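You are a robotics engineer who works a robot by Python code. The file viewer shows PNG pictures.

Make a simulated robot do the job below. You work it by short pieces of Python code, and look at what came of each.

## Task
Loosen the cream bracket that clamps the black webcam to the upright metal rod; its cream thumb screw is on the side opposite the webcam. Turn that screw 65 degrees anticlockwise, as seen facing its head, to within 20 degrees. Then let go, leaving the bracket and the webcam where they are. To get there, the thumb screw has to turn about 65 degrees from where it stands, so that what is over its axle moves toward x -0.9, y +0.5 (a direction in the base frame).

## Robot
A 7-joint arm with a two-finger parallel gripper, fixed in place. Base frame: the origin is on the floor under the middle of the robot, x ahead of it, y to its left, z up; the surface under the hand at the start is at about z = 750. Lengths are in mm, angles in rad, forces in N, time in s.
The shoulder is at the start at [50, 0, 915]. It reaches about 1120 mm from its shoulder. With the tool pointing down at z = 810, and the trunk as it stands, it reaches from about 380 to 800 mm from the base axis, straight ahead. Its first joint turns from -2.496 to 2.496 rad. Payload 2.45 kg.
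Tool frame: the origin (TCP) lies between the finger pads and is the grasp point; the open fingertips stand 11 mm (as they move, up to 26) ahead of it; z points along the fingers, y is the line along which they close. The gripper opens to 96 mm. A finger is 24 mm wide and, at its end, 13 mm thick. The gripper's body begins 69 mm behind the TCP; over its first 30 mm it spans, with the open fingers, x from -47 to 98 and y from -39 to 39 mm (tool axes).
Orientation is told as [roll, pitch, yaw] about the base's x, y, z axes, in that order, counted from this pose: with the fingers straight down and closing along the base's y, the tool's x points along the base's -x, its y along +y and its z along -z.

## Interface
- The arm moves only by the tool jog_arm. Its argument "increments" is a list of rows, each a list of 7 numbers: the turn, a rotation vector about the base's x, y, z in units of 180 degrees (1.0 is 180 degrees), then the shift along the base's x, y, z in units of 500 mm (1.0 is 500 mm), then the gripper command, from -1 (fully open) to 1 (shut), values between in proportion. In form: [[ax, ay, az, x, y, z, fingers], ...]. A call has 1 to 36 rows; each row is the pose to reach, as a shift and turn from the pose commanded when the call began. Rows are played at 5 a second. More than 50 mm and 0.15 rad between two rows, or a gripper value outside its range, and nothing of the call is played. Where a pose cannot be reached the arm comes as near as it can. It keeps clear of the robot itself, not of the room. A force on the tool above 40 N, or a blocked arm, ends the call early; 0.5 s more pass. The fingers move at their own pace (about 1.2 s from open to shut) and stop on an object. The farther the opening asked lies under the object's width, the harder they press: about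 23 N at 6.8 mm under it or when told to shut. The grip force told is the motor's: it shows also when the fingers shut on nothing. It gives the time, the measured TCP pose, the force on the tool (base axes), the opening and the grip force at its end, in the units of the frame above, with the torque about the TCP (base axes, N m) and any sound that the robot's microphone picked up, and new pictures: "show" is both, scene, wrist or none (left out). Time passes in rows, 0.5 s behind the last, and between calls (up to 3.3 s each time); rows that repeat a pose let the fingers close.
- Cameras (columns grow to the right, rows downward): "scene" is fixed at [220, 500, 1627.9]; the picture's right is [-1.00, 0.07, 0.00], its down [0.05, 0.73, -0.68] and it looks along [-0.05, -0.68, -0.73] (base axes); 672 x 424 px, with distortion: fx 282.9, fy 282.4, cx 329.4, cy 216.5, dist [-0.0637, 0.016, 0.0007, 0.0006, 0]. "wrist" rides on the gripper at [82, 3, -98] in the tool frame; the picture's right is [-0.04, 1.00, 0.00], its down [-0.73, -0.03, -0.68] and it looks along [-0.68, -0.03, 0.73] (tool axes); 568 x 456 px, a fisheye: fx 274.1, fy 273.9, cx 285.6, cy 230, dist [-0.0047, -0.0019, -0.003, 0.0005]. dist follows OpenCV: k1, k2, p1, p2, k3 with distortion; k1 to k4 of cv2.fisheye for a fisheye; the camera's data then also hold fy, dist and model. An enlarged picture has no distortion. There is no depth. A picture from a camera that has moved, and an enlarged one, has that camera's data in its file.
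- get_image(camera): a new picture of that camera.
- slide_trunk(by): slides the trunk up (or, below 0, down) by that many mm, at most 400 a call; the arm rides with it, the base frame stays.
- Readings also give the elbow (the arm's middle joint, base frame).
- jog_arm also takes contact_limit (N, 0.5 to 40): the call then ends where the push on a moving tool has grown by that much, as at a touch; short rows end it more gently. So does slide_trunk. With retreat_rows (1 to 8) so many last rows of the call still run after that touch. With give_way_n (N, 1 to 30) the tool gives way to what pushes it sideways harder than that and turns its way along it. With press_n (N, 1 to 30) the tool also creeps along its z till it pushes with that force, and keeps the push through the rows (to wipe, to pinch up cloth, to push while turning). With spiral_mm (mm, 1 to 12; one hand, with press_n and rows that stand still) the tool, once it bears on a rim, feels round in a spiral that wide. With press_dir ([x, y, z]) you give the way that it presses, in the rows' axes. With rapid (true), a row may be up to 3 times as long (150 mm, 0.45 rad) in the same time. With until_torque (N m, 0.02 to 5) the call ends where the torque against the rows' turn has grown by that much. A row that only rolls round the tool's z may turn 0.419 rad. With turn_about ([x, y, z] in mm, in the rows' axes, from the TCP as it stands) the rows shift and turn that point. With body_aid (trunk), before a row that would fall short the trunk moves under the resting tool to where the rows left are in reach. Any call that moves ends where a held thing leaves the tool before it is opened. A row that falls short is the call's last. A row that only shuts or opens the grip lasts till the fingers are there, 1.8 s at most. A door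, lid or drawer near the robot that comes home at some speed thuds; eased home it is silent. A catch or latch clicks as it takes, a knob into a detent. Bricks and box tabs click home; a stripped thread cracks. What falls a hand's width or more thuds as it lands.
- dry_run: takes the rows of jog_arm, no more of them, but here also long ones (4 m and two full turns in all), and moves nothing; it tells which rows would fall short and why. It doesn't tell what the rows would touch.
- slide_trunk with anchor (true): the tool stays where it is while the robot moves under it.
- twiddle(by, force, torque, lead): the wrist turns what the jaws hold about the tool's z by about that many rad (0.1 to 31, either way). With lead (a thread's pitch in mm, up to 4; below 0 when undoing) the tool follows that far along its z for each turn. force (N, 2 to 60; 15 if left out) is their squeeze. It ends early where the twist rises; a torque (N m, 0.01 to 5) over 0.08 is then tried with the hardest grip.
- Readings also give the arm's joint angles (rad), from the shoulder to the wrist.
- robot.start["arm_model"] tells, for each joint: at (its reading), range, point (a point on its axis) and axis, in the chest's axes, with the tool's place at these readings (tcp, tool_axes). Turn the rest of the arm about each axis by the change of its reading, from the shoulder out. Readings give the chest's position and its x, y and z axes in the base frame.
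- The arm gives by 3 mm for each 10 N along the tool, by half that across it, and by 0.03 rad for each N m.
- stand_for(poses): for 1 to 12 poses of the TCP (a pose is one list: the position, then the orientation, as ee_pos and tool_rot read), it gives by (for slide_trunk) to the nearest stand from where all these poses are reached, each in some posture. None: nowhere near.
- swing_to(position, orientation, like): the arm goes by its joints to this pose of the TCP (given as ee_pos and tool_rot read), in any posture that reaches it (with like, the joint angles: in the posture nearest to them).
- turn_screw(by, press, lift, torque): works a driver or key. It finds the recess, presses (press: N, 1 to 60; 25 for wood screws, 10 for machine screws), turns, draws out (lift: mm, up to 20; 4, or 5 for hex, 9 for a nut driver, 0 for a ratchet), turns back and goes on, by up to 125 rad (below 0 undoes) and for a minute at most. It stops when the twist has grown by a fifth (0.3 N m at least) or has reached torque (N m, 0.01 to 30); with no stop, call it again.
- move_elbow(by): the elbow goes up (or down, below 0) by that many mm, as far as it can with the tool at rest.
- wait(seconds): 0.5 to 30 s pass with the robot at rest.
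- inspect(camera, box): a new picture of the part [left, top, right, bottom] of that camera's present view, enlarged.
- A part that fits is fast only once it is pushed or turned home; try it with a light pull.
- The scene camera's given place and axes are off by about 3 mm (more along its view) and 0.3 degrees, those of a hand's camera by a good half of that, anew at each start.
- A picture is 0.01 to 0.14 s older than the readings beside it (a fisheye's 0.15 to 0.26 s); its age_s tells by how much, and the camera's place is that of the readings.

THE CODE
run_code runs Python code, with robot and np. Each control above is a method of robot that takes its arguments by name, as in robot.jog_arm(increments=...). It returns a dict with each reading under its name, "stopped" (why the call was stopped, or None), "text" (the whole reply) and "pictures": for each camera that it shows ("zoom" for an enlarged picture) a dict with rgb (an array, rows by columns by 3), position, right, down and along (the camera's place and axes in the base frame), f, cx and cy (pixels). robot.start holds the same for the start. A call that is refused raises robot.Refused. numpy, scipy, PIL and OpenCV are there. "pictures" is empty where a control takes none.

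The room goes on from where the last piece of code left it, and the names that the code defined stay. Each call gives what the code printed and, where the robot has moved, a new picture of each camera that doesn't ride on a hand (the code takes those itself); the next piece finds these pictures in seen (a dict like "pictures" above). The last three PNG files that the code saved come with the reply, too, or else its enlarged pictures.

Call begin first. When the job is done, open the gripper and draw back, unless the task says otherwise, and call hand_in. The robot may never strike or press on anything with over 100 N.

Request:
begin()

```text
The code runs in /workdir/runs/start0.
t: 0.0
ee_pos: [3.7, -405.0, 1237.3]
tool_rot: [0.001, -0.002, -0.002]
wrist_force: [0.1, 0.2, 0.7]
moment: [0.02, 0.0, -0.01]
gripper_width: 95.9
finger_force: 0.0
joint angles: [1.552, 0.045, 0.073, 0.291, -0.15, 0.611, -1.609]
elbow: [14.6, -172.9, 1497.9]
trunk travel left (down, up): [-575.0, 65.0]
chest position: [0.2, -0.7, 999.4]
chest axes: [[1.0, 0.0, 0.0001], [0.0, 1.0, 0.0], [-0.0001, 0.0, 1.0]]
at 0 s; pictures: scene
```

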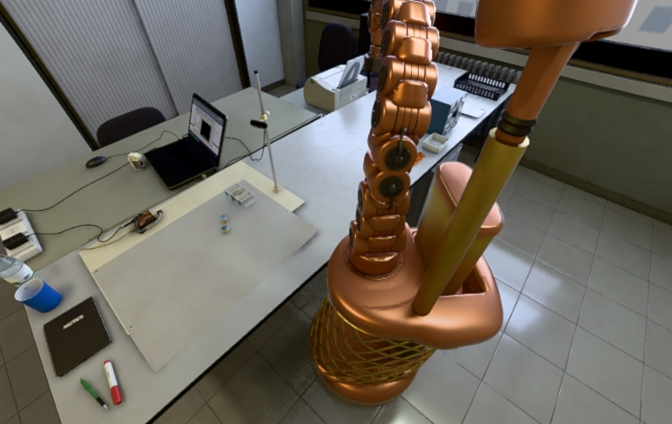

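```python
import pprint
s=robot.start
pprint.pprint({k:v for k,v in s.items() if k!='pictures'})
print({k:{a:b for a,b in v.items() if a!='rgb'} for k,v in s['pictures'].items()})
r=robot.inspect(camera='scene',box=[210,60,330,210])
r2=robot.inspect(camera='scene',box=[235,100,290,140])
w=robot.get_image(camera='wrist')
from PIL import Image
Image.fromarray(r['pictures']['zoom']['rgb']).save('a.png')
Image.fromarray(r2['pictures']['zoom']['rgb']).save('b.png')
Image.fromarray(w['pictures']['wrist']['rgb']).save('c.png')
print({a:b for a,b in w['pictures']['wrist'].items() if a!='rgb'})
print({a:b for a,b in r2['pictures']['zoom'].items() if a!='rgb'})
```

```text
{'arm_model': {'at': [1.55073,
                      0.04555,
                      0.07365,
                      0.29164,
                      -0.1508,
                      0.61121,
                      -1.60919],
               'axis': [[-0.0001, 0.0, -1.0],
                        [2.9994, 0.0601, -0.0002],
                        [0.0397, -1.981, -0.2724],
                        [3.9576, -0.0006, 0.5811],
                        [-0.0383, -0.9648, 0.2601],
                        [2.9976, -0.1189, 0.0009],
                        [0.0003, -0.0003, -1.0]],
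               'point': [[50.1, 0.0, -84.9],
                         [50.3, -9.5, 139.1],
                         [45.5, -28.5, 277.0],
                         [13.3, -172.3, 496.3],
                         [10.6, -239.6, 514.4],
                         [4.1, -404.7, 449.7],
                         [4.1, -404.7, 389.7]],
               'range': [[-2.46091, 2.46091],
                         [-0.41888, 0.64577],
                         [-0.62832, 0.62832],
                         [-0.29671, 0.64577],
                         [-2.86234, 2.86234],
                         [-0.68068, 0.68068],
                         [-3.00197, 3.00197]],
               'slides': [False, False, False, False, False, False, False],
               'tcp': [4.2, -404.8, 238.1],
               'tool_axes': [[-1.0, 0.0012, -0.0003],
                             [0.0012, 1.0, -0.0003],
                             [0.0003, -0.0003, -1.0]]},
 'chest axes': [[1.0, 0.0, 0.0001], [0.0, 1.0, 0.0], [-0.0001, 0.0, 1.0]],
 'chest position': [0.2, -0.7, 999.4],
 'ee_pos': [3.7, -405.0, 1237.3],
 'elbow': [14.6, -172.9, 1497.9],
 'finger_force': 0.0,
 'gripper_width': 95.9,
 'joint angles': [1.552, 0.045, 0.073, 0.291, -0.15, 0.611, -1.609],
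 'moment': [0.02, 0.0, -0.01],
 'stopped': None,
 't': 0.0,
 'text': 't: 0.0\n'
         'ee_pos: [3.7, -405.0, 1237.3]\n'
         'tool_rot: [0.001, -0.002, -0.002]\n'
         'wrist_force: [0.1, 0.2, 0.7]\n'
         'moment: [0.02, 0.0, -0.01]\n'
         'gripper_width: 95.9\n'
         'finger_force: 0.0\n'
         'joint angles: [1.552, 0.045, 0.073, 0.291, -0.15, 0.611, -1.609]\n'
         'elbow: [14.6, -172.9, 1497.9]\n'
         'trunk travel left (down, up): [-575.0, 65.0]\n'
         'chest position: [0.2, -0.7, 999.4]\n'
         'chest axes: [[1.0, 0.0, 0.0001], [0.0, 1.0, 0.0], [-0.0001, 0.0, '
         '1.0]]',
 'tool_rot': [0.001, -0.002, -0.002],
 'trunk travel left (down, up)': [-575.0, 65.0],
 'wrist_force': [0.1, 0.2, 0.7]}
{'scene': {'position': array([ 220. ,  500. , 1627.9]), 'right': array([-0.9977,  0.0684,  0.    ]), 'down': array([ 0.0502,  0.7313, -0.6802]), 'along': array([-0.0465, -0.6786, -0.733 ]), 'f': 282.9, 'cx': 329.4, 'cy': 216.5, 'fy': 282.4, 'dist': array([-0.0637,  0.016 ,  0.0007,  0.0006,  0.    ]), 'model': 'radial', 'age_s': 0.031}, 'wrist': {'position': array([ -77.8, -401.6, 1335.8]), 'right': array([ 0.042 ,  0.9991, -0.0013]), 'down': array([ 0.7343, -0.0299,  0.6782]), 'along': array([ 0.6776, -0.0294, -0.7349]), 'f': 274.1, 'cx': 285.6, 'cy': 230.0, 'fy': 273.9, 'dist': array([-0.0047, -0.0019, -0.003 ,  0.0005]), 'model': 'fisheye', 'age_s': 0.213}}
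{'position': array([ -77.8, -401.6, 1335.8]), 'right': array([ 0.042 ,  0.9991, -0.0013]), 'down': array([ 0.7343, -0.0299,  0.6782]), 'along': array([ 0.6776, -0.0294, -0.7349]), 'f': 274.1, 'cx': 285.6, 'cy': 230.0, 'fy': 273.9, 'dist': array([-0.0047, -0.0019, -0.003 ,  0.0005]), 'model': 'fisheye', 'age_s': 0.213}
{'position': array([ 220. ,  500. , 1627.9]), 'right': array([-0.9977,  0.0684,  0.    ]), 'down': array([ 0.0502,  0.7313, -0.6802]), 'along': array([-0.0465, -0.6786, -0.733 ]), 'f': 2860.6, 'cx': 1022.8, 'cy': 1202.7, 'age_s': 0.031}
at 0 s; pictures: a.png, b.png, c.png
```

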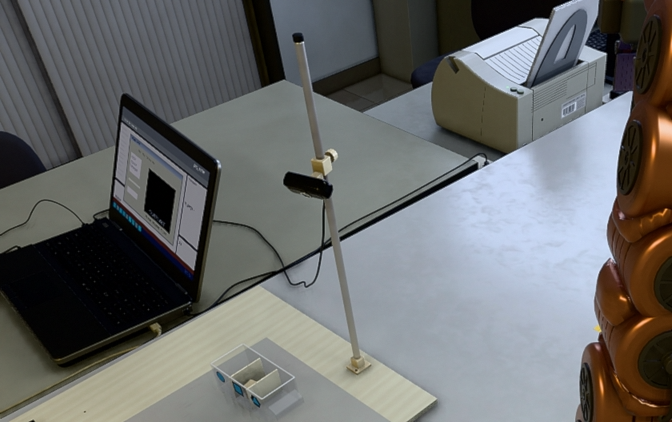

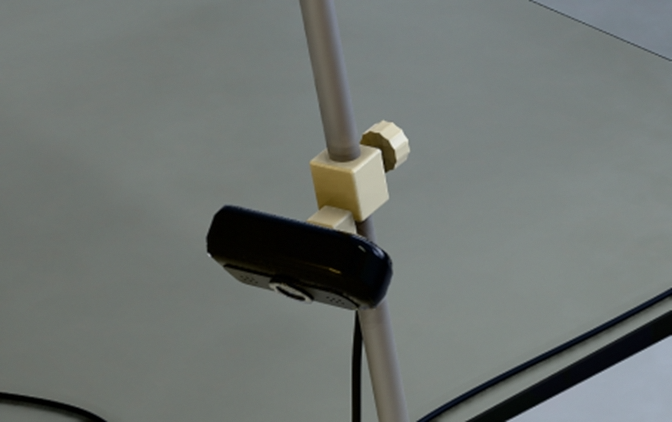

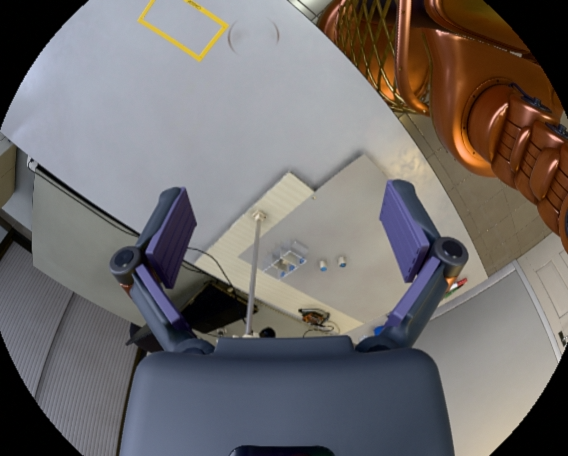

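```python
import cv2
from scipy.spatial.transform import Rotation as Rot
np.set_printoptions(precision=3,suppress=True,linewidth=150)
def ray(p,u,v):
    m=p.get('model')
    K=np.array([[p['f'],0,p['cx']],[0,p.get('fy',p['f']),p['cy']],[0,0,1.]])
    pt=np.array([[[u,v]]],float)
    if m=='fisheye': x,y=cv2.fisheye.undistortPoints(pt,K,np.array(p['dist'],float))[0,0]
    elif m=='radial': x,y=cv2.undistortPoints(pt,K,np.array(p['dist'],float))[0,0]
    else: x,y=(u-p['cx'])/p['f'],(v-p['cy'])/p.get('fy',p['f'])
    d=x*np.array(p['right'])+y*np.array(p['down'])+np.array(p['along'])
    return np.array(p['position'],float),d/np.linalg.norm(d)
def proj(p,X):
    X=np.atleast_2d(X)-np.array(p['position'])
    c=np.stack([X@p['right'],X@p['down'],X@p['along']],1)
    K=np.array([[p['f'],0,p['cx']],[0,p.get('fy',p['f']),p['cy']],[0,0,1.]])
    m=p.get('model')
    if m=='fisheye': return cv2.fisheye.projectPoints(c[None],np.zeros(3),np.zeros(3),K,np.array(p['dist'],float))[0][0]
    if m=='radial': return cv2.projectPoints(c,np.zeros(3),np.zeros(3),K,np.array(p['dist'],float))[0][:,0]
    return np.stack([K[0,0]*c[:,0]/c[:,2]+K[0,2],K[1,1]*c[:,1]/c[:,2]+K[1,2]],1)
def onz(r,z):
    o,d=r; return o+d*(z-o[2])/d[2]
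def tri(rs):
    A=np.zeros((3,3));b=np.zeros(3)
    for o,d in rs:
        M=np.eye(3)-np.outer(d,d);A+=M;b+=M@o
    X=np.linalg.solve(A,b)
    return X,[float(np.linalg.norm(np.cross(X-o,d))) for o,d in rs]
Z1=r['pictures']['zoom'];Z2=r2['pictures']['zoom'];W0=w['pictures']['wrist']
base,e=tri([ray(Z1,358,364),ray(W0,259,215)]);print(base,e)
def atxy(r,xy):
    o,d=r; t=((np.array(xy)-o[:2])@d[:2])/(d[:2]@d[:2]); return o+t*d
print(atxy(ray(Z1,298,36),base[:2]), atxy(ray(Z2,345,155),base[:2]))
print(onz(ray(Z1,358,364),760))
print(onz(ray(Z2,386,146),1050))
```

```text
[ 396.774 -495.718  758.723] [1.1527478965645794, 1.1527478965644187]
[ 397.339 -495.617 1281.32 ] [ 397.385 -495.609 1127.456]
[ 397.428 -495.549  760.   ]
[ 408.406 -656.396 1050.   ]
at 0 s; pictures: none, as the robot has not moved
```

```python
R0=np.diag([-1.,1,-1])
def rpy2R(rpy): return Rot.from_euler('xyz',rpy).as_matrix()@R0
def R2rpy(R): return Rot.from_matrix(R@R0.T).as_euler('xyz')
def unit(v): v=np.array(v,float); return v/np.linalg.norm(v)
def frame(z,xhint):
    z=unit(z);x=np.array(xhint,float);x=unit(x-(x@z)*z);return np.stack([x,np.cross(z,x),z],1)
am=robot.start['arm_model']
AX=np.array(am['axis']);PT=np.array(am['point']);AT=np.array(am['at']);RG=np.array(am['range'])
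def fk(q,chest=np.array([0.2,-0.7,999.4]),pts=False):
    R=np.eye(3);t=np.zeros(3);P=[]
    for i in range(7):
        P.append(R@PT[i]+t+chest)
        Ri=Rot.from_rotvec(AX[i]*(q[i]-AT[i])).as_matrix()
        t=t+R@(PT[i]-Ri@PT[i]);R=R@Ri
    p=R@np.array(am['tcp'])+t+chest
    Rt=R@np.array(am['tool_axes']).T
    return (p,Rt,np.array(P)) if pts else (p,Rt)
from scipy.optimize import least_squares
def ik(p,R,q0,chest=np.array([0.2,-0.7,999.4]),wc=0.3):
    mid=RG.mean(1);half=(RG[:,1]-RG[:,0])/2
    def f(q):
        a,b=fk(q,chest)
        return np.r_[a-p,300*Rot.from_matrix(b@R.T).as_rotvec(),wc*((q-mid)/half)**3]
    s=least_squares(f,np.clip(q0,RG[:,0]+1e-3,RG[:,1]-1e-3),bounds=(RG[:,0],RG[:,1]))
    return s.x,np.linalg.norm(s.fun[:6])
n=unit([-0.5,-0.87,0]);rod=np.array([397,-495.6,1115])
K=rod+35*n
for roll in [-90,-32,0,32,90,180]:
    R=Rot.from_rotvec(n*np.radians(roll)).as_matrix()@frame(-n,[0,0,1])
    poses=[list(K+n*d)+list(R2rpy(R)) for d in (0,100)]
    try: print(roll,robot.stand_for(poses=poses)['text'])
    except Exception as ex: print(roll,ex)
rng=np.random.default_rng(0)
for dz in [0,-150,-300,-450]:
  for k in range(4):
    q,e=ik(K,frame(-n,[0,0,1]),rng.uniform(RG[:,0],RG[:,1])*.5+np.array([.6,0,0,0,0,0,0]),np.array([0.2,-0.7,999.4+dz]))
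    print(dz,q,round(e,1))
```

```text
-90 by: None
-32 by: None
solution.py:74: UserWarning: Gimbal lock detected. Setting third angle to zero since it is not possible to uniquely determine all angles.
0 by: None
32 by: None
90 by: None
180 by: None
0 [ 1.263  0.44  -0.1    0.068 -1.538 -0.65  -1.602] 100.7
0 [ 1.694  0.438 -0.176  0.062  1.642  0.681  1.556] 134.3
0 [ 1.263  0.44  -0.1    0.068 -1.538 -0.65  -1.602] 100.7
0 [ 1.694  0.438 -0.176  0.062  1.642  0.681  1.556] 134.3
-150 [ 1.279  0.375 -0.106  0.04  -1.325 -0.635 -1.258] 108.8
-150 [ 1.279  0.375 -0.106  0.04  -1.325 -0.635 -1.258] 108.8
-150 [ 1.279  0.375 -0.106  0.04  -1.325 -0.635 -1.258] 108.8
-150 [ 1.279  0.375 -0.106  0.04  -1.325 -0.635 -1.258] 108.8
-300 [ 1.3    0.314 -0.11   0.022 -1.156 -0.59  -0.987] 140.5
-300 [ 1.3    0.314 -0.11   0.022 -1.156 -0.59  -0.987] 140.5
-300 [ 1.473  0.336 -0.02   0.058  1.974  0.681  2.071] 154.2
-300 [ 1.473  0.336 -0.02   0.058  1.974  0.681  2.071] 154.2
-450 [1.343 0.269 0.073 0.099 1.978 0.681 2.186] 194.6
-450 [ 1.323  0.26  -0.114  0.012 -1.035 -0.527 -0.791] 191.9
-450 [ 1.323  0.26  -0.114  0.012 -1.034 -0.527 -0.791] 191.9
-450 [ 0.984  0.315  0.307 -0.098  2.011  0.639 -3.002] 288.6
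at 0 s; pictures: scene
```

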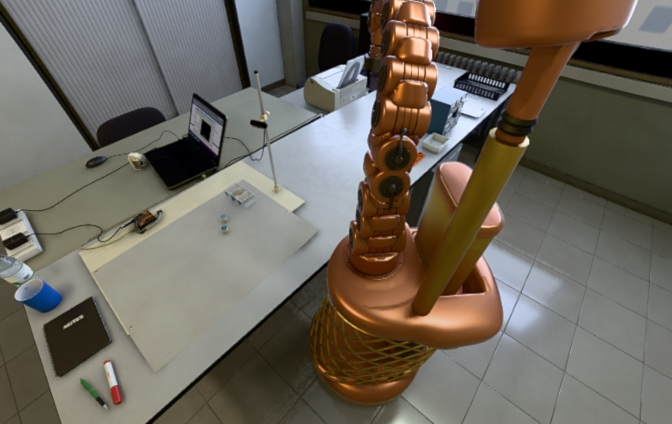

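```python
import warnings;warnings.filterwarnings('ignore')
up=np.array([0,0,1.])
def gripR(n,al,ph,flip=False):
    s=np.cross(n,up);al,ph=np.radians([al,ph])
    rad=np.cos(ph)*s+np.sin(ph)*up
    h=np.cos(al)*n+np.sin(al)*rad
    x=np.sin(al)*n-np.cos(al)*rad
    return frame(-h,-x if flip else x)
import time;t0=time.time()
for al in [30,45,60,75,90]:
    out=[]
    for ph in [-30,-15,0,15,30,45,60,75,90]:
        R=gripR(n,al,ph)
        res=robot.stand_for(poses=[list(K)+list(R2rpy(R))])
        out.append((ph,res.get('by')))
    print(al,out,round(time.time()-t0))
```

```text
30 [(-30, 0.0), (-15, 0.0), (0, 0.0), (15, 0.0), (30, 0.0), (45, 0.0), (60, None), (75, None), (90, None)] 1
45 [(-30, 0.0), (-15, 0.0), (0, 0.0), (15, 0.0), (30, 0.0), (45, 0.0), (60, 0.0), (75, None), (90, None)] 2
60 [(-30, 0.0), (-15, 0.0), (0, 0.0), (15, 0.0), (30, 0.0), (45, 0.0), (60, 0.0), (75, 0.0), (90, None)] 3
75 [(-30, 0.0), (-15, 0.0), (0, 0.0), (15, 0.0), (30, 0.0), (45, 0.0), (60, 0.0), (75, 0.0), (90, None)] 4
90 [(-30, 0.0), (-15, 0.0), (0, 0.0), (15, 0.0), (30, 0.0), (45, 0.0), (60, 0.0), (75, 0.0), (90, 0.0)] 6
at 0 s; pictures: scene
```

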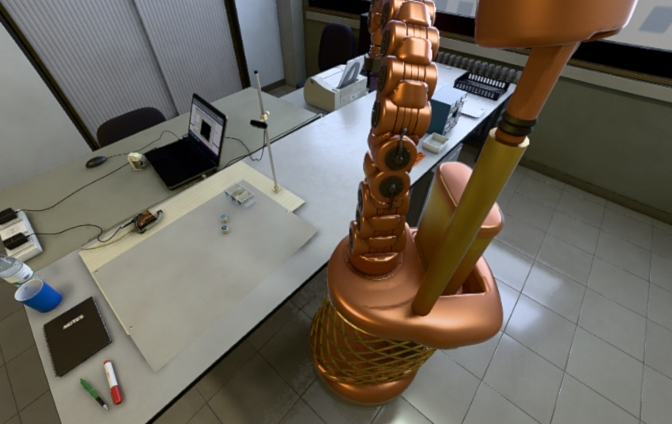

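```python
qs=np.array(robot.start['joint angles'])
for al in [45,60]:
  for ph in [50,33,15,0,-15,-32]:
    R=gripR(n,al,ph)
    for back in [0,100]:
        q,e=ik(K-back*R[:,2],R,qs)
        print(al,ph,back,q,round(e,1),fk(q,pts=True)[2][[3,4,5]].round().tolist())
def rows_to(p0,R0_,p1,R1,g,step=40,ang=0.12,nmin=1):
    rv=Rot.from_matrix(R1@R0_.T).as_rotvec();d=np.array(p1)-p0
    N=int(max(nmin,np.ceil(np.linalg.norm(d)/step),np.ceil(np.linalg.norm(rv)/ang)))
    return [list(rv*k/N/np.pi)+list(d*k/N/500)+[g] for k in range(1,N+1)]
pc=np.array(robot.start['ee_pos']);Rc=rpy2R(robot.start['tool_rot'])
R1=gripR(n,50,33);p1=K-120*R1[:,2]
print(p1,R1,R2rpy(R1))
rw=rows_to(pc,Rc,p1,R1,-1);print(len(rw))
print(robot.dry_run(increments=rw)['text'])
```

```text
45 50 0 [ 1.325  0.364  0.074  0.042  1.003  0.681 -2.374] 5.5 [[107.0, -393.0, 1213.0], [113.0, -460.0, 1234.0], [220.0, -602.0, 1229.0]]
45 50 100 [ 1.552  0.324  0.011  0.075  1.063  0.681 -2.431] 37.9 [[47.0, -386.0, 1260.0], [47.0, -452.0, 1280.0], [139.0, -604.0, 1275.0]]
45 33 0 [ 1.688  0.403 -0.136  0.01   1.336  0.617 -2.488] 0.0 [[63.0, -400.0, 1165.0], [74.0, -465.0, 1186.0], [196.0, -593.0, 1196.0]]
45 33 100 [ 1.566  0.36   0.043  0.063  1.202  0.681 -2.645] 5.9 [[27.0, -396.0, 1217.0], [21.0, -464.0, 1234.0], [109.0, -618.0, 1234.0]]
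45 15 0 [ 0.76   0.358  0.517  0.056  0.963  0.679 -3.002] 0.0 [[117.0, -355.0, 1165.0], [104.0, -424.0, 1167.0], [180.0, -584.0, 1154.0]]
45 15 100 [ 1.42   0.382  0.174  0.092  1.238  0.681 -3.002] 11.5 [[23.0, -397.0, 1187.0], [11.0, -465.0, 1189.0], [88.0, -624.0, 1174.0]]
45 0 0 [ 1.576  0.516 -0.033 -0.082  1.643  0.587 -2.786] 0.0 [[58.0, -391.0, 1035.0], [62.0, -456.0, 1059.0], [175.0, -581.0, 1115.0]]
45 0 100 [ 1.683  0.5    0.004 -0.043  1.667  0.648 -2.88 ] 0.0 [[-1.0, -392.0, 1054.0], [-9.0, -460.0, 1071.0], [79.0, -607.0, 1115.0]]
45 -15 0 [ 1.305  0.548  0.142 -0.083  1.841  0.596 -3.002] 8.1 [[78.0, -376.0, 1000.0], [77.0, -443.0, 1018.0], [177.0, -576.0, 1080.0]]
45 -15 100 [ 1.459  0.552  0.147 -0.072  1.867  0.647 -3.002] 20.3 [[17.0, -374.0, 995.0], [5.0, -441.0, 1010.0], [82.0, -590.0, 1067.0]]
45 -32 0 [ 1.333  0.589  0.122 -0.141  1.996  0.551 -3.002] 61.9 [[72.0, -358.0, 956.0], [73.0, -422.0, 981.0], [173.0, -540.0, 1069.0]]
45 -32 100 [ 1.478  0.602  0.126 -0.126  2.038  0.601 -3.002] 80.2 [[17.0, -350.0, 943.0], [8.0, -416.0, 962.0], [87.0, -554.0, 1041.0]]
60 50 0 [ 1.401  0.276 -0.005  0.17   0.854  0.545 -2.58 ] 0.0 [[109.0, -360.0, 1312.0], [121.0, -429.0, 1316.0], [225.0, -559.0, 1255.0]]
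60 50 100 [ 1.557  0.261 -0.019  0.128  0.913  0.624 -2.497] 0.0 [[59.0, -356.0, 1328.0], [62.0, -423.0, 1347.0], [152.0, -575.0, 1322.0]]
60 33 0 [ 1.01   0.252  0.355  0.212  0.586  0.492 -2.948] 0.0 [[79.0, -350.0, 1295.0], [86.0, -418.0, 1285.0], [194.0, -541.0, 1215.0]]
60 33 100 [ 1.185  0.223  0.335  0.214  0.562  0.548 -2.939] 0.0 [[21.0, -336.0, 1326.0], [18.0, -406.0, 1321.0], [106.0, -548.0, 1262.0]]
60 15 0 [ 0.581  0.304  0.628  0.042  0.718  0.625 -3.002] 27.6 [[129.0, -331.0, 1180.0], [113.0, -398.0, 1184.0], [180.0, -562.0, 1168.0]]
60 15 100 [ 0.749  0.271  0.628  0.047  0.622  0.681 -3.002] 36.3 [[68.0, -335.0, 1204.0], [42.0, -400.0, 1209.0], [82.0, -572.0, 1195.0]]
60 0 0 [ 1.154  0.571  0.265 -0.202  1.697  0.537 -2.458] 0.0 [[71.0, -359.0, 978.0], [68.0, -413.0, 1022.0], [168.0, -526.0, 1115.0]]
60 0 100 [ 1.378  0.581  0.243 -0.211  1.817  0.581 -2.441] 0.0 [[-0.0, -353.0, 968.0], [-12.0, -406.0, 1013.0], [68.0, -527.0, 1115.0]]
60 -15 0 [ 1.52   0.594  0.003 -0.176  1.759  0.48  -2.797] 0.0 [[62.0, -357.0, 950.0], [65.0, -418.0, 983.0], [173.0, -530.0, 1068.0]]
60 -15 100 [ 1.595  0.617  0.074 -0.182  1.891  0.539 -2.8  ] 0.0 [[2.0, -339.0, 927.0], [-8.0, -402.0, 957.0], [76.0, -531.0, 1045.0]]
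60 -32 0 [ 0.876  0.393  0.213  0.22  -1.19  -0.52  -0.897] 0.0 [[215.0, -361.0, 1171.0], [238.0, -417.0, 1137.0], [192.0, -540.0, 1018.0]]
60 -32 100 [ 1.604  0.646  0.042 -0.173  2.017  0.515 -3.002] 44.9 [[15.0, -322.0, 899.0], [8.0, -387.0, 921.0], [92.0, -518.0, 1007.0]]
[ 274.283 -554.407 1165.066] [[ 0.086 -0.472  0.877]
 [-0.933  0.271  0.237]
 [-0.35  -0.839 -0.417]] [-1.109 -0.358  1.662]
15
every row is in reach
at 0 s; pictures: scene
```

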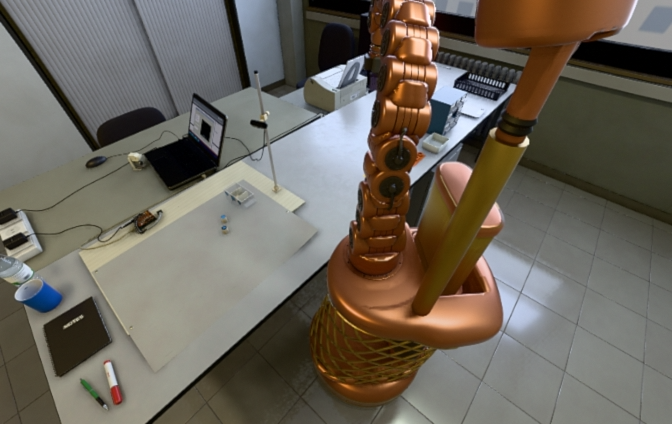

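```python
CMD={'p':pc.copy(),'R':Rc.copy(),'g':-1}
def brief(res):
    print({k:res.get(k) for k in ['t','ee_pos','tool_rot','wrist_force','moment','gripper_width','finger_force','joint angles','stopped']})
def sync(res):
    CMD['p']=np.array(res['ee_pos']);CMD['R']=rpy2R(res['tool_rot']);CMD['last']=res
def goto(p,R,g=None,step=30,ang=0.1,nmin=1,hold=1,**kw):
    g=CMD['g'] if g is None else g
    rw=rows_to(CMD['p'],CMD['R'],p,R,g,step,ang,nmin);rw+= [rw[-1]]*hold
    res=robot.jog_arm(increments=rw,**kw);brief(res);CMD['last']=res;CMD['g']=g
    err=np.linalg.norm(np.array(res['ee_pos'])-p);ea=np.linalg.norm(Rot.from_matrix(rpy2R(res['tool_rot'])@R.T).as_rotvec())
    print('err',round(err,2),round(ea,4))
    if res['stopped'] or err>4 or ea>0.03: sync(res);print(res['text'])
    else: CMD['p']=np.array(p,float);CMD['R']=R.copy()
    return res
def save(p,name): Image.fromarray(p['rgb']).save(name)
def wzoom(X,half=50,name=None):
    w=robot.get_image(camera='wrist')['pictures']['wrist']
    u,v=proj(w,X)[0]
    z=robot.inspect(camera='wrist',box=[int(u-half),int(v-half*.8),int(u+half),int(v+half*.8)])['pictures']['zoom']
    if name: save(z,name)
    return w,z
res=goto(p1,R1)
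W1,WZ1=wzoom(K,60,'b.png');save(W1,'a.png')
```

```text
{'t': 4.3, 'ee_pos': [275.3, -553.8, 1165.1], 'tool_rot': [-1.111, -0.352, 1.659], 'wrist_force': [-0.5, -0.8, 0.3], 'moment': [0.02, -0.04, 0.01], 'gripper_width': 95.9, 'finger_force': 0.1, 'joint angles': [0.908, 0.258, 0.487, 0.124, 0.482, 0.651, -2.911], 'stopped': None}
err 1.19 0.0072
at 4 s; pictures: scene, b.png, a.png
```

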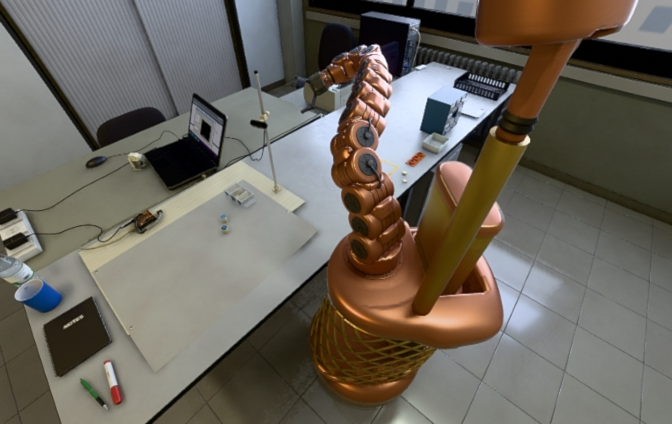

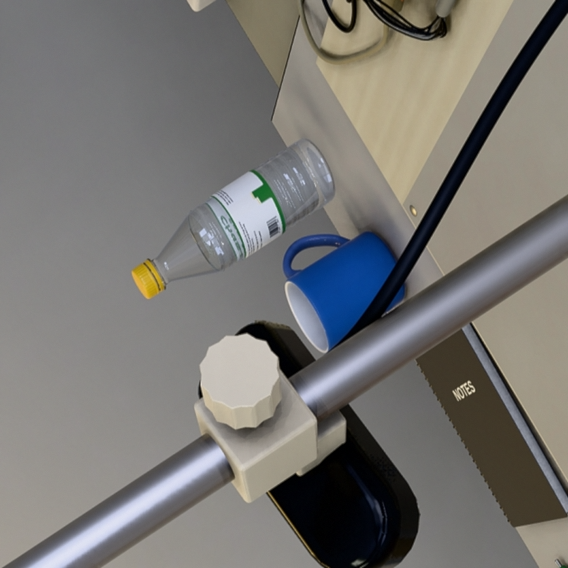

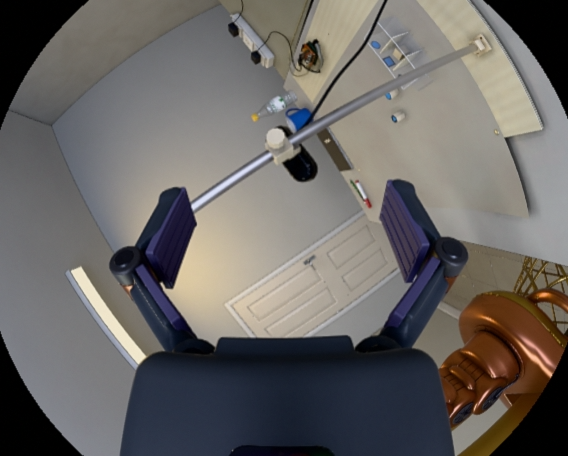

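```python
def info(p): print({a:b for a,b in p.items() if a!='rgb'})
info(WZ1)
print(tri([ray(WZ1,239,374),ray(Z2,390,140)]))
Kz=np.array([380,-526,1120.])
_,WZ1b=wzoom(Kz,28,'a.png');info(WZ1b)
R2=gripR(n,100,35);p2=K-90*R2[:,2]+n*10
print(p2)
rw=rows_to(CMD['p'],CMD['R'],p2,R2,-1);print(robot.dry_run(increments=rw)['text'])
```

```text
{'position': array([ 193.2, -652.3, 1175.4]), 'right': array([-0.473,  0.306, -0.826]), 'down': array([-0.645,  0.519,  0.561]), 'along': array([ 0.6  ,  0.798, -0.048]), 'f': 1131.2, 'cx': 281.9, 'cy': 774.7, 'age_s': 0.2}
(array([ 384.315, -514.881, 1124.953]), [1.9888106216783288, 1.9888106216785306])
{'position': array([ 193.2, -652.3, 1175.4]), 'right': array([-0.473,  0.306, -0.826]), 'down': array([-0.645,  0.519,  0.561]), 'along': array([ 0.6  ,  0.798, -0.048]), 'f': 2118.9, 'cx': 331.0, 'cy': 1144.4, 'age_s': 0.2}
[ 319.416 -484.888 1165.838]
every row is in reach
at 4 s; pictures: scene, a.png
```

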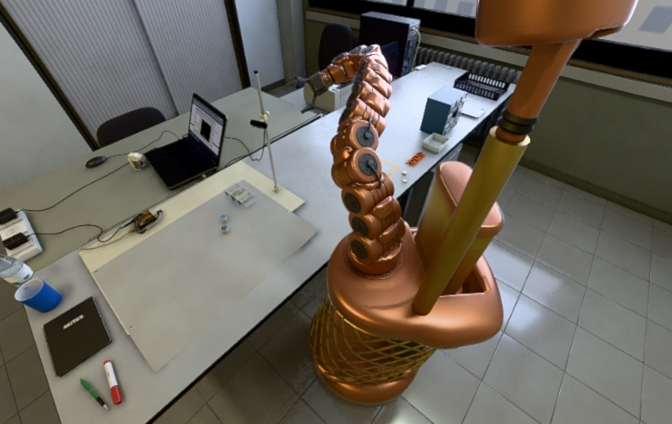

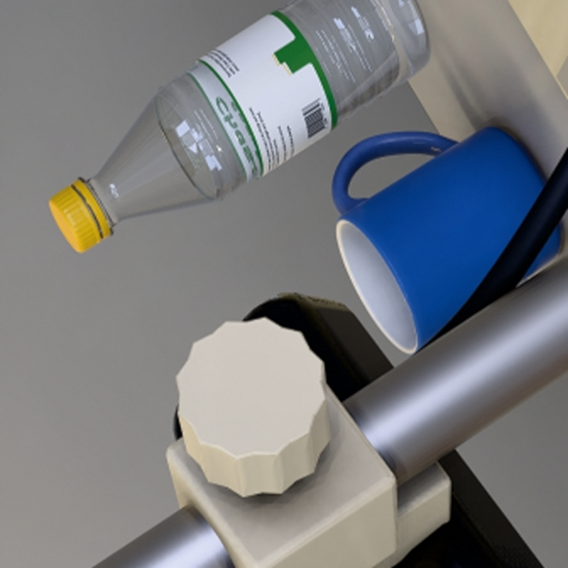

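```python
K=np.array([383,-519,1122.])
R2=gripR(n,100,30);p2=K-115*R2[:,2]-n*0
print(p2)
rw=rows_to(CMD['p'],CMD['R'],p2,R2,-1);d=robot.dry_run(increments=rw)['text'];print(d)
if 'every row' in d:
    res=goto(p2,R2)
    W2,WZ2=wzoom(K,34,'b.png');save(W2,'a.png');info(WZ2)
```

```text
[ 307.914 -452.815 1178.626]
every row is in reach
{'t': 6.7, 'ee_pos': [307.3, -452.6, 1178.7], 'tool_rot': [-1.058, 0.089, 0.898], 'wrist_force': [-0.1, -0.2, -0.3], 'moment': [0.0, -0.01, 0.02], 'gripper_width': 95.9, 'finger_force': 0.0, 'joint angles': [1.227, -0.033, 0.318, 0.574, 0.112, 0.016, -2.534], 'stopped': None}
err 0.65 0.0047
{'position': array([ 192.3, -458.1, 1229.2]), 'right': array([-0.408,  0.276, -0.87 ]), 'down': array([0.023, 0.956, 0.292]), 'along': array([ 0.913,  0.099, -0.396]), 'f': 2092.7, 'cx': 297.3, 'cy': 1146.8, 'age_s': 0.211}
at 7 s; pictures: scene, b.png, a.png
```

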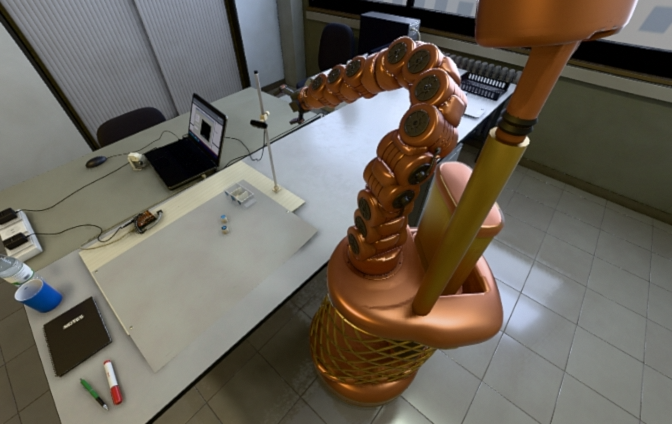

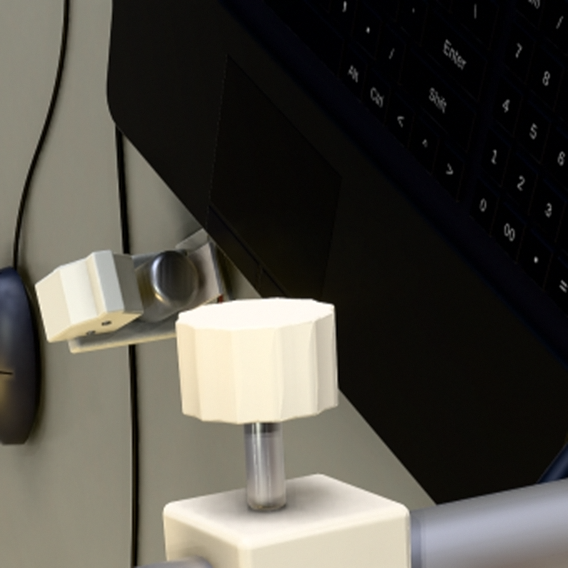

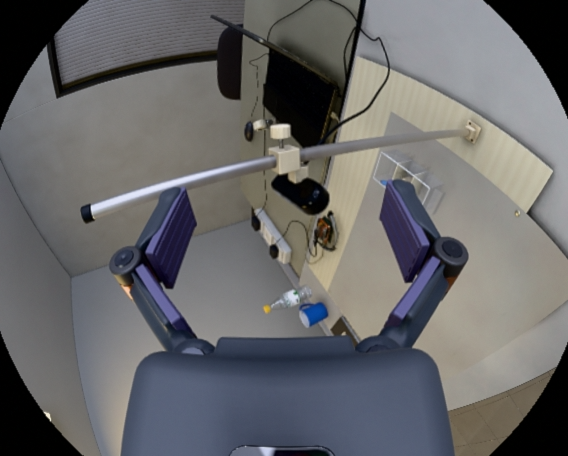

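```python
F,e=tri([ray(WZ2,255.5,314),ray(WZ1b,251,387)]);print('face',F,e)
_,WZ2b=wzoom(np.array([395,-500,1121.]),40,'a.png');info(WZ2b)
save(WZ1,'c.png')
im=Image.fromarray(WZ1b['rgb']).crop((140,290,440,568)).resize((1200,1112),Image.BICUBIC);im.save('b.png')
```

```text
face [ 382.384 -517.98  1126.5  ] [0.5013720322762021, 0.501372032276552]
{'position': array([ 192.3, -458.1, 1229.2]), 'right': array([-0.408,  0.276, -0.87 ]), 'down': array([0.023, 0.956, 0.292]), 'along': array([ 0.913,  0.099, -0.396]), 'f': 1819.9, 'cx': 288.2, 'cy': 842.7, 'age_s': 0.211}
at 7 s; pictures: a.png, c.png, b.png
```

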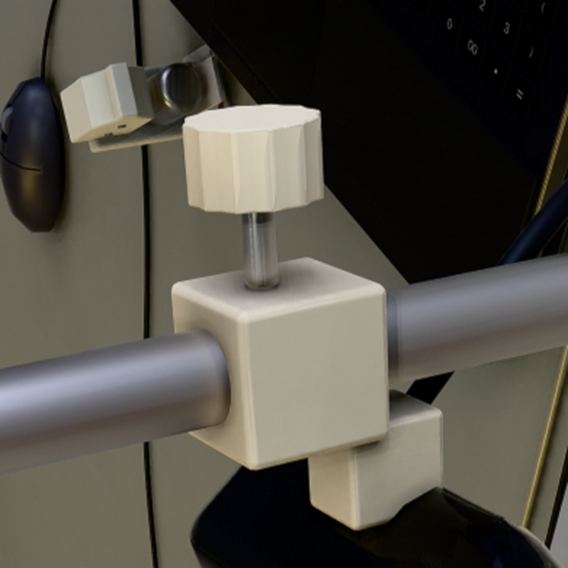

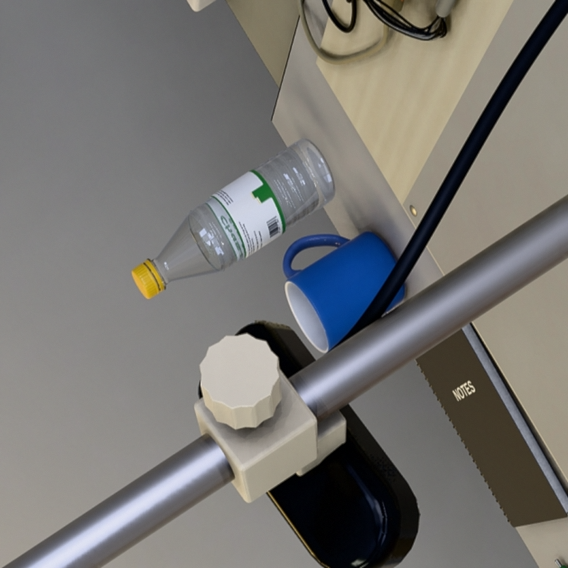

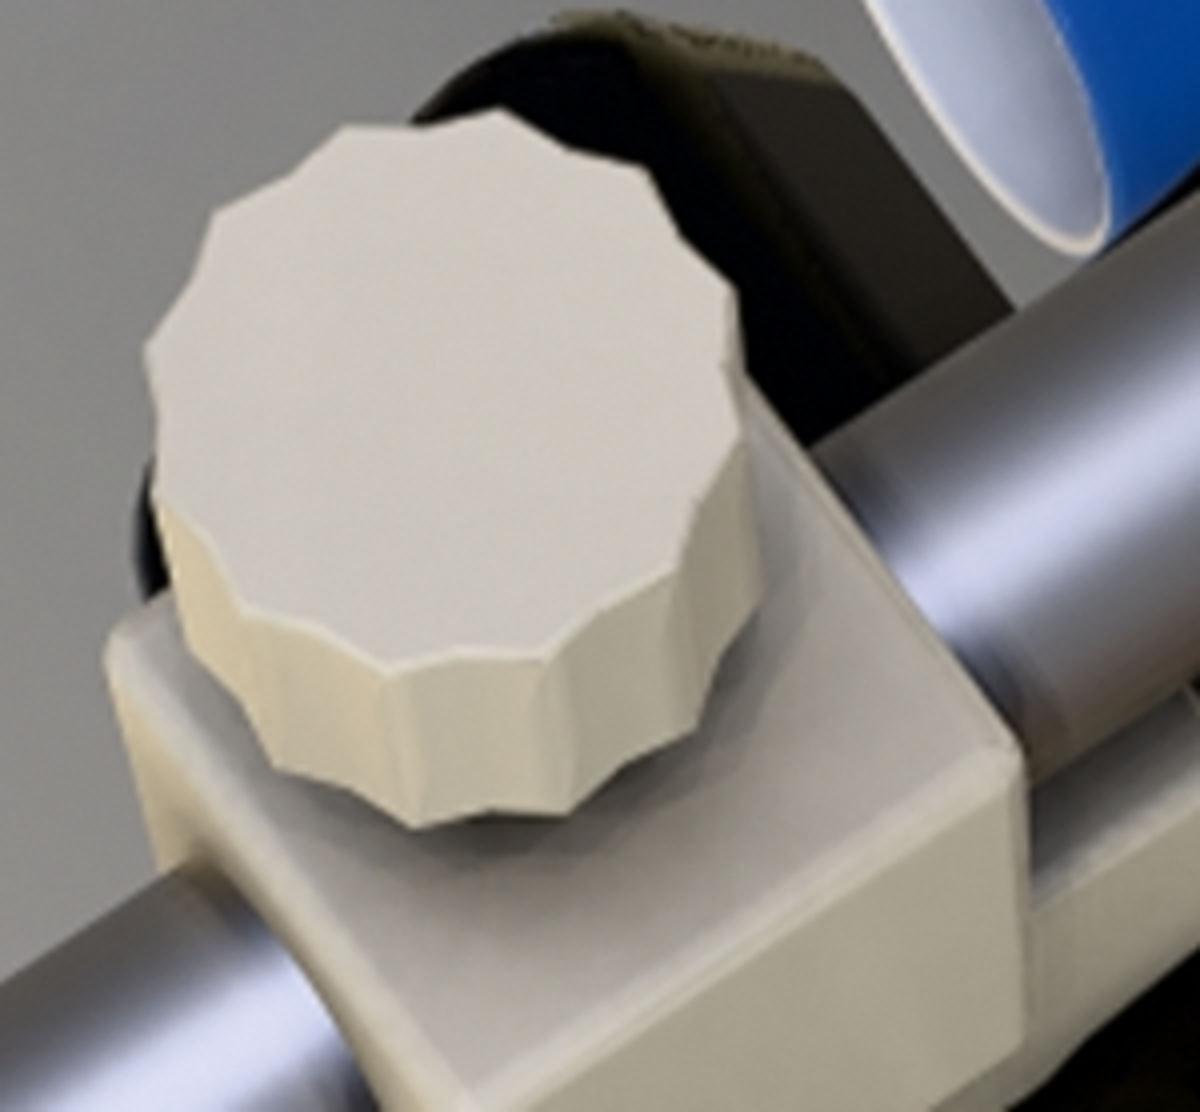

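```python
tips=np.array([(499,108),(645,168),(736,290),(742,440),(676,568),(545,656),(388,672),(245,610),(155,494),(146,350),(214,213),(343,127)])/4+[140,290]-0.375
bot={3:(763,595),4:(697,725),5:(568,813),6:(414,829),7:(275,765),8:(185,645)}
bot={k:np.array(v)/4+[140,290]-0.375 for k,v in bot.items()}
def axes(az):
    n=np.array([np.cos(az),np.sin(az),0]);return n,np.cross(n,up)
def tip(C,az,r,a,dep=0):
    n,s=axes(az);return C-dep*n+r*(np.cos(a)*up+np.sin(a)*s)   # a grows anticlockwise, facing the head
cub1={(0,1,-1):(194,402),(0,1,1):(243,467),(0,-1,1):(317,420),(1,1,1):(248,504),(1,-1,1):(317,458)}
cub2={(0,1,-1):(171,285),(0,1,1):(243,316),(0,-1,1):(386,289),(0,-1,-1):(308,256),(1,1,1):(253,471),(1,-1,1):(388,438)}
def corner(x,k):
    n,s=axes(x[3]);return x[:3]-n*(x[7]+k[0]*x[8])+k[1]*x[9]*up+k[2]*x[10]*s
def f(x):
    C=x[:3];o=[]
    for i,t in enumerate(tips): o+=list(proj(WZ1b,tip(C,x[3],x[4],x[5]-i*np.pi/6))[0]-t)
    for i,t in bot.items(): o+=list(proj(WZ1b,tip(C,x[3],x[4],x[5]-i*np.pi/6,x[6]))[0]-t)
    o+=list(2*(proj(WZ2,C)[0]-(255.5,314)))
    o+=list(proj(WZ2b,C-axes(x[3])[0]*x[7])[0]-(262,283))
    for k,t in cub1.items(): o+=list(proj(WZ1,corner(x,k))[0]-t)
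    for k,t in cub2.items(): o+=list(0.7*(proj(WZ2b,corner(x,k))[0]-t))
    return np.array(o)
best=min((least_squares(f,np.r_[F,np.arctan2(n[1],n[0]),8,a,10,19,18,9,9]) for a in np.arange(0,6.3,1.)),key=lambda s:s.cost)
x=best.x;print(x,np.degrees(x[[3,5]]),np.sqrt(np.mean(best.fun**2)));print(best.fun.round(1))
MOD=x.copy();n,s=axes(x[3]);print(n,s,'rod',x[:3]-n*(x[7]+x[8]/2))
```

```text
[ 382.713 -517.956 1126.53    -2.002   -8.196    0.767    8.105   18.431   18.267    9.299    9.516] [-114.704   43.922] 5.150212209069101
[  6.7  -0.1   5.6  -0.4   4.6  -1.4   5.1  -2.5   3.2  -0.9   2.   -1.4   1.   -1.8   1.2  -1.6   2.4  -2.5   3.2  -2.8   4.8  -1.6   6.   -1.2
   5.9  -0.5   4.6  -0.5   4.1  -1.7   3.7  -2.2   4.1  -1.1   6.   -0.1 -13.3   3.3  -1.9   1.4  -3.2   6.3  -3.6   7.5  -4.9   6.4   0.9   7.6
  -0.5   8.7 -10.6   1.2 -10.5  -4.3 -12.6  -4.9 -13.2   3.8  -7.2  -2.6  -7.7  -1.9]
[-0.418 -0.908  0.   ] [-0.908  0.418  0.   ] rod [ 394.232 -492.914 1126.53 ]
at 7 s; pictures: none, as the robot has not moved
```

```python
def shifted(p,dc,dr=np.zeros(3)):
    B=np.stack([p['right'],p['down'],p['along']],1);q=dict(p)
    q['position']=np.array(p['position'])+B@dc
    B2=B@Rot.from_rotvec(dr).as_matrix();q['right'],q['down'],q['along']=B2.T
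    return q
def f2(x):
    C=x[:3];o=[]
    a1,a1b=shifted(WZ1,x[11:14]),shifted(WZ1b,x[11:14]);a2,a2b=shifted(WZ2,x[14:17]),shifted(WZ2b,x[14:17])
    for i,t in enumerate(tips): o+=list(proj(a1b,tip(C,x[3],x[4],x[5]-i*np.pi/6))[0]-t)
    for i,t in bot.items(): o+=list(proj(a1b,tip(C,x[3],x[4],x[5]-i*np.pi/6,x[6]))[0]-t)
    o+=list((proj(a2,C)[0]-(255.5,314)))
    o+=list(proj(a2b,C-axes(x[3])[0]*x[7])[0]-(262,283))
    for k,t in cub1.items(): o+=list(.5*(proj(a1,corner(x,k))[0]-t))
    for k,t in cub2.items(): o+=list(0.4*(proj(a2b,corner(x,k))[0]-t))
    o+=list(x[11:17]/1.5)
    return np.array(o)
x0=np.r_[MOD,np.zeros(6)];x0[4]*=-1;x0[5]+=np.pi
b2=least_squares(f2,x0);x=b2.x;print(x,np.degrees(x[[3,5]]),np.sqrt(np.mean(b2.fun**2)));print(b2.fun.round(1))
print(proj(WZ2b,[x[:3]]), ray(WZ2,255.5,314), ray(WZ2b,252,118))
for k in cub1: print(k,tri([ray(WZ1,*cub1[k]),ray(WZ2b,*cub2[k])]))
```

```text
[ 381.766 -516.458 1127.077   -2.029    8.236    3.926    8.379   18.147   18.01     9.239    9.742    0.973    2.52    -2.124   -0.727   -0.043
    3.358] [-116.227  224.922] 1.8298186010841204
[ 1.2  0.7  0.3  0.3 -0.3 -0.7  1.  -1.6 -0.1  0.3 -0.7  0.1 -1.4  0.1 -1.3  0.5 -0.7 -0.4 -0.7 -0.9  0.1 -0.   0.8 -0.   0.9 -0.4  0.4 -0.1  0.6
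 -0.9  0.5 -1.2  0.8  0.2  2.2  1.2  3.1  0.7  4.4  0.8 -3.3  1.4 -3.   2.9 -4.3  2.8 -1.4  1.8 -2.6  2.7 -4.6 -0.5 -3.  -1.4 -3.5 -2.  -5.6  0.8
 -1.9 -0.6 -1.7 -0.4  0.6  1.7 -1.4 -0.5 -0.   2.2]
[[248.697 130.394]] (array([ 192.3, -458.1, 1229.2]), array([ 0.847, -0.267, -0.46 ])) (array([ 192.3, -458.1, 1229.2]), array([ 0.847, -0.267, -0.46 ]))
(0, 1, -1) (array([ 399.753, -505.296, 1134.004]), [0.454222808131225, 0.45422280813141624])
(0, 1, 1) (array([ 383.544, -496.665, 1133.717]), [0.3556297210334911, 0.3556297210340224])
(0, -1, 1) (array([ 383.23 , -496.399, 1114.793]), [0.4612215423442083, 0.46122154234447327])
(1, 1, 1) (array([ 391.627, -480.311, 1134.245]), [0.5764614391689885, 0.5764614391694431])
(1, -1, 1) (array([ 391.634, -480.354, 1115.173]), [0.5302271552257646, 0.5302271552259042])
at 7 s; pictures: none, as the robot has not moved
```

```python
def corner(x,k):
    n,s=axes(x[3]);return x[:3]-n*(x[7]+k[0]*x[8])+(k[1]*x[9]+x[17])*up+k[2]*x[10]*s
b2=least_squares(f2,np.r_[b2.x,-2]);x=b2.x;print(x,np.degrees(x[[3,5]]),np.sqrt(np.mean(b2.fun**2)));print(b2.fun.round(1))
MOD=x.copy();n,s=axes(x[3]);C=x[:3].copy();print(n,s,'rod',x[:3]-n*(x[7]+x[8]/2))
K=C-4*n
print('tip phase',np.degrees(x[5])%30)
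mid=RG.mean(1);half=(RG[:,1]-RG[:,0])/2
qn=np.array(CMD['last']['joint angles'])
for al in [50,60,75,90]:
  for dz in [0,-150]:
    q=qn.copy();out=[]
    for ph in [60,45,30,15,0,-15,-30]:
        q,e=ik(K,gripR(n,al,ph),q,np.array([0.2,-0.7,999.4+dz]),wc=1)
        out.append((ph,round(e,1),round(float(np.abs((q-mid)/half).max()),2),int(np.abs((q-mid)/half).argmax())+1,round(q[4],1)))
    print(al,dz,[tuple(map(float,o)) for o in out])
```

```text
[ 382.395 -517.997 1126.516   -2.058    8.082    3.932    8.57    18.841   18.844    9.561    9.343    0.55    -0.081    0.018   -0.555    0.016
   -0.033   -1.987] [-117.91   225.267] 0.6906167883710059
[ 0.6  0.4 -0.4  0.3 -0.8 -0.4  0.8 -1.1  0.1  1.  -0.1  0.9 -0.6  0.7 -0.6  0.9 -0.1 -0.2 -0.5 -1.  -0.1 -0.4  0.3 -0.5 -0.4 -0.2 -0.5  0.2  0.
 -0.7  0.2 -1.   0.6  0.2  1.8  1.   0.2 -0.1 -0.1  2.2 -0.4 -0.3 -0.7  0.8 -0.5 -0.4  0.2 -0.3  0.3 -0.2 -0.  -1.6 -0.  -1.4 -0.3 -2.  -0.5 -0.3
  0.1 -0.   0.4  0.1  0.4 -0.1  0.  -0.4  0.  -0. ]
[-0.468 -0.884  0.   ] [-0.884  0.468  0.   ] rod [ 395.624 -493.022 1126.516]
tip phase 15.266828846304293
50 0 [(60.0, 11.3, 1.0, 6.0, 0.9), (45.0, 0.0, 0.91, 6.0, 1.2), (30.0, 0.0, 0.86, 6.0, 1.4), (15.0, 0.0, 0.83, 6.0, 1.5), (0.0, 0.0, 0.88, 7.0, 1.6), (-15.0, 0.0, 0.98, 7.0, 1.8), (-30.0, 39.7, 1.0, 7.0, 2.0)]
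50 -150 [(60.0, 54.9, 1.0, 6.0, 1.0), (45.0, 21.5, 1.0, 6.0, 1.1), (30.0, 0.0, 0.94, 6.0, 1.3), (15.0, 0.0, 0.86, 6.0, 1.6), (0.0, 0.0, 0.83, 7.0, 1.7), (-15.0, 0.0, 0.9, 7.0, 1.8), (-30.0, 2.4, 1.0, 7.0, 2.0)]
60 0 [(60.0, 0.0, 0.92, 6.0, 0.8), (45.0, 0.0, 0.9, 7.0, 0.6), (30.0, 0.0, 1.0, 7.0, 0.6), (15.0, 28.9, 1.0, 7.0, 0.7), (0.0, 0.0, 0.85, 2.0, 1.7), (-15.0, 0.0, 0.92, 7.0, 1.7), (-30.0, 22.4, 1.0, 7.0, 2.0)]
60 -150 [(60.0, 35.9, 1.0, 6.0, 0.8), (45.0, 0.0, 0.99, 6.0, 0.9), (30.0, 0.0, 0.84, 6.0, 1.4), (15.0, 0.0, 0.78, 6.0, 1.5), (0.0, 0.0, 0.76, 7.0, 1.6), (-15.0, 0.0, 0.83, 7.0, 1.7), (-30.0, 0.0, 0.95, 7.0, 2.0)]
75 0 [(60.0, 0.0, 0.8, 7.0, 0.4), (45.0, 0.0, 0.88, 7.0, 0.2), (30.0, 0.0, 0.99, 7.0, 0.4), (15.0, 42.9, 1.0, 7.0, 0.2), (0.0, 0.0, 0.95, 4.0, 1.7), (-15.0, 0.0, 0.97, 2.0, 1.9), (-30.0, 2.3, 1.0, 7.0, 1.9)]
75 -150 [(60.0, 7.9, 1.0, 6.0, 0.5), (45.0, 0.0, 0.79, 7.0, 0.6), (30.0, 0.0, 0.87, 7.0, 0.4), (15.0, 0.0, 0.99, 7.0, 0.5), (0.0, 39.0, 1.0, 7.0, 0.3), (-15.0, 0.0, 0.92, 4.0, 1.7), (-30.0, 0.0, 0.86, 4.0, 1.9)]
90 0 [(60.0, 0.0, 0.74, 7.0, -0.1), (45.0, 0.0, 0.79, 7.0, -0.1), (30.0, 0.0, 0.92, 7.0, 0.1), (15.0, 35.2, 1.0, 7.0, 0.1), (0.0, 103.7, 1.0, 7.0, 0.2), (-15.0, 172.1, 1.0, 7.0, 0.2), (-30.0, 32.2, 1.0, 2.0, 1.6)]
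90 -150 [(60.0, 0.0, 0.87, 6.0, 0.3), (45.0, 0.0, 0.75, 7.0, 0.0), (30.0, 0.0, 0.8, 7.0, -0.0), (15.0, 0.0, 0.93, 7.0, 0.1), (0.0, 34.8, 1.0, 3.0, 0.2), (-15.0, 102.3, 1.0, 7.0, 0.3), (-30.0, 0.0, 1.0, 4.0, 1.6)]
at 7 s; pictures: none, as the robot has not moved
```

```python
S0=robot.start['pictures']['scene']
print('table edge',[onz(ray(S0,*uv),750).round() for uv in [(150,422),(328,262),(440,160),(517,85)]])
def tcp_for(R,lead=18,e=4): return K-lead*R[:,2]+e*R[:,0]
for al in [55,60,65]:
  for dz in [0,-75]:
   for br,q0 in [('A',[1.5,.4,0,0,1.3,.55,-2.4]),('B',[1.2,.25,0.1,.25,-2.2,-.5,0.5])]:
    q=np.array(q0);print(al,dz,br)
    for ph in [50,33,15,0,-15,-30]:
        R=gripR(n,al,ph)
        q,e=ik(tcp_for(R),R,q,np.array([0.2,-0.7,999.4+dz]),wc=1)
        if al==60: print('   ',ph,round(e,1),q.round(2),round(float(np.abs((q-mid)/half).max()),2),fk(q,np.array([0.2,-0.7,999.4+dz]),True)[2][3].round())
        else: print('   ',(ph,round(float(e),1),round(float(np.abs((q-mid)/half).max()),2)),end='')
    print()
```

```text
table edge [array([681., 384., 750.]), array([185., -84., 750.]), array([-446., -680.,  750.]), array([-1427., -1643.,   750.])]
55 0 A
    (50, 0.0, 0.91)    (33, 0.0, 0.85)    (15, 0.0, 0.81)    (0, 0.0, 0.86)    (-15, 0.0, 0.96)    (-30, 33.8, 1.0)
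55 0 B
    (50, 0.0, 0.69)    (33, 0.0, 0.6)    (15, 0.0, 0.61)    (0, 0.0, 0.65)    (-15, 0.0, 0.72)    (-30, 0.0, 0.76)
55 -75 A
    (50, 3.8, 1.0)    (33, 0.0, 0.88)    (15, 0.0, 0.82)    (0, 0.0, 0.82)    (-15, 0.0, 0.91)    (-30, 10.6, 1.0)
55 -75 B
    (50, 1.6, 0.77)    (33, 0.0, 0.63)    (15, 0.0, 0.62)    (0, 0.0, 0.64)    (-15, 0.0, 0.69)    (-30, 0.0, 0.76)
60 0 A
    50 0.0 [ 1.44  0.27 -0.02  0.16  0.88  0.57 -2.56] 0.85 [ 102. -357. 1320.]
    33 0.0 [ 2.02  0.4  -0.33 -0.09  1.32  0.56 -2.17] 0.82 [  27. -383. 1153.]
    15 0.0 [ 2.03  0.49 -0.32 -0.15  1.37  0.52 -2.29] 0.82 [  20. -376. 1065.]
    0 0.0 [ 1.93  0.55 -0.25 -0.18  1.48  0.5  -2.5 ] 0.83 [  30. -367. 1003.]
    -15 0.0 [ 1.55  0.59 -0.   -0.18  1.78  0.49 -2.77] 0.92 [  54. -358.  952.]
    -30 24.7 [ 1.39  0.62  0.08 -0.17  2.01  0.48 -3.  ] 1.0 [  66. -342.  926.]

60 0 B
    50 0.0 [ 1.38  0.27 -0.22  0.28 -1.91 -0.4   0.33] 0.67 [ 209. -324. 1298.]
    33 0.0 [ 1.29  0.26 -0.14  0.33 -1.67 -0.37 -0.11] 0.58 [ 206. -321. 1318.]
    15 0.0 [ 1.14  0.28  0.02  0.35 -1.55 -0.38 -0.5 ] 0.56 [ 190. -337. 1312.]
    0 0.0 [ 1.01  0.29  0.16  0.34 -1.54 -0.41 -0.73] 0.6 [ 177. -351. 1284.]
    -15 0.0 [ 0.92  0.33  0.23  0.3  -1.45 -0.47 -0.86] 0.69 [ 185. -360. 1239.]
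    -30 0.0 [ 0.88  0.38  0.23  0.24 -1.26 -0.53 -0.89] 0.77 [ 205. -363. 1184.]

60 -75 A
    50 0.0 [ 1.45  0.27 -0.02  0.08  0.95  0.64 -2.32] 0.94 [  99. -357. 1246.]
    33 0.0 [ 1.11  0.22  0.27  0.19  0.67  0.55 -2.78] 0.93 [  73. -334. 1268.]
    15 4.8 [ 0.64  0.16  0.63  0.12  0.35  0.57 -3.  ] 1.0 [  78. -312. 1199.]
    0 0.0 [ 1.89  0.49 -0.22 -0.17  1.54  0.49 -2.37] 0.79 [  25. -386.  986.]
    -15 0.0 [ 1.62  0.54 -0.05 -0.18  1.74  0.48 -2.62] 0.87 [  50. -380.  929.]
    -30 0.7 [ 1.28  0.57  0.15 -0.14  2.06  0.49 -3.  ] 1.0 [  80. -365.  900.]

60 -75 B
    50 0.0 [ 1.39  0.27 -0.2   0.21 -2.02 -0.45  0.59] 0.71 [ 196. -328. 1230.]
    33 0.0 [ 1.32  0.24 -0.15  0.3  -1.73 -0.4   0.1 ] 0.61 [ 197. -308. 1270.]
    15 0.0 [ 1.17  0.24 -0.01  0.34 -1.58 -0.39 -0.32] 0.57 [ 184. -316. 1276.]
    0 0.0 [ 1.04  0.25  0.13  0.34 -1.55 -0.4  -0.59] 0.59 [ 169. -330. 1258.]
    -15 0.0 [ 0.93  0.28  0.22  0.31 -1.49 -0.44 -0.77] 0.65 [ 171. -343. 1222.]
    -30 0.0 [ 0.87  0.32  0.25  0.26 -1.34 -0.5  -0.85] 0.74 [ 191. -352. 1173.]

65 0 A
    (50, 0.0, 0.87)    (33, 0.0, 0.98)    (15, 42.3, 1.0)    (0, 0.0, 0.87)    (-15, 0.0, 0.93)    (-30, 15.9, 1.0)
65 0 B
    (50, 0.0, 0.65)    (33, 0.0, 0.56)    (15, 0.0, 0.52)    (0, 0.0, 0.56)    (-15, 0.0, 0.66)    (-30, 0.0, 0.76)
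65 -75 A
    (50, 0.0, 0.87)    (33, 0.0, 0.93)    (15, 9.5, 1.0)    (0, 0.0, 0.86)    (-15, 0.0, 0.84)    (-30, 0.0, 0.98)
65 -75 B
    (50, 0.0, 0.69)    (33, 0.0, 0.59)    (15, 0.0, 0.53)    (0, 0.0, 0.54)    (-15, 0.0, 0.62)    (-30, 0.0, 0.71)
at 7 s; pictures: none, as the robot has not moved
```

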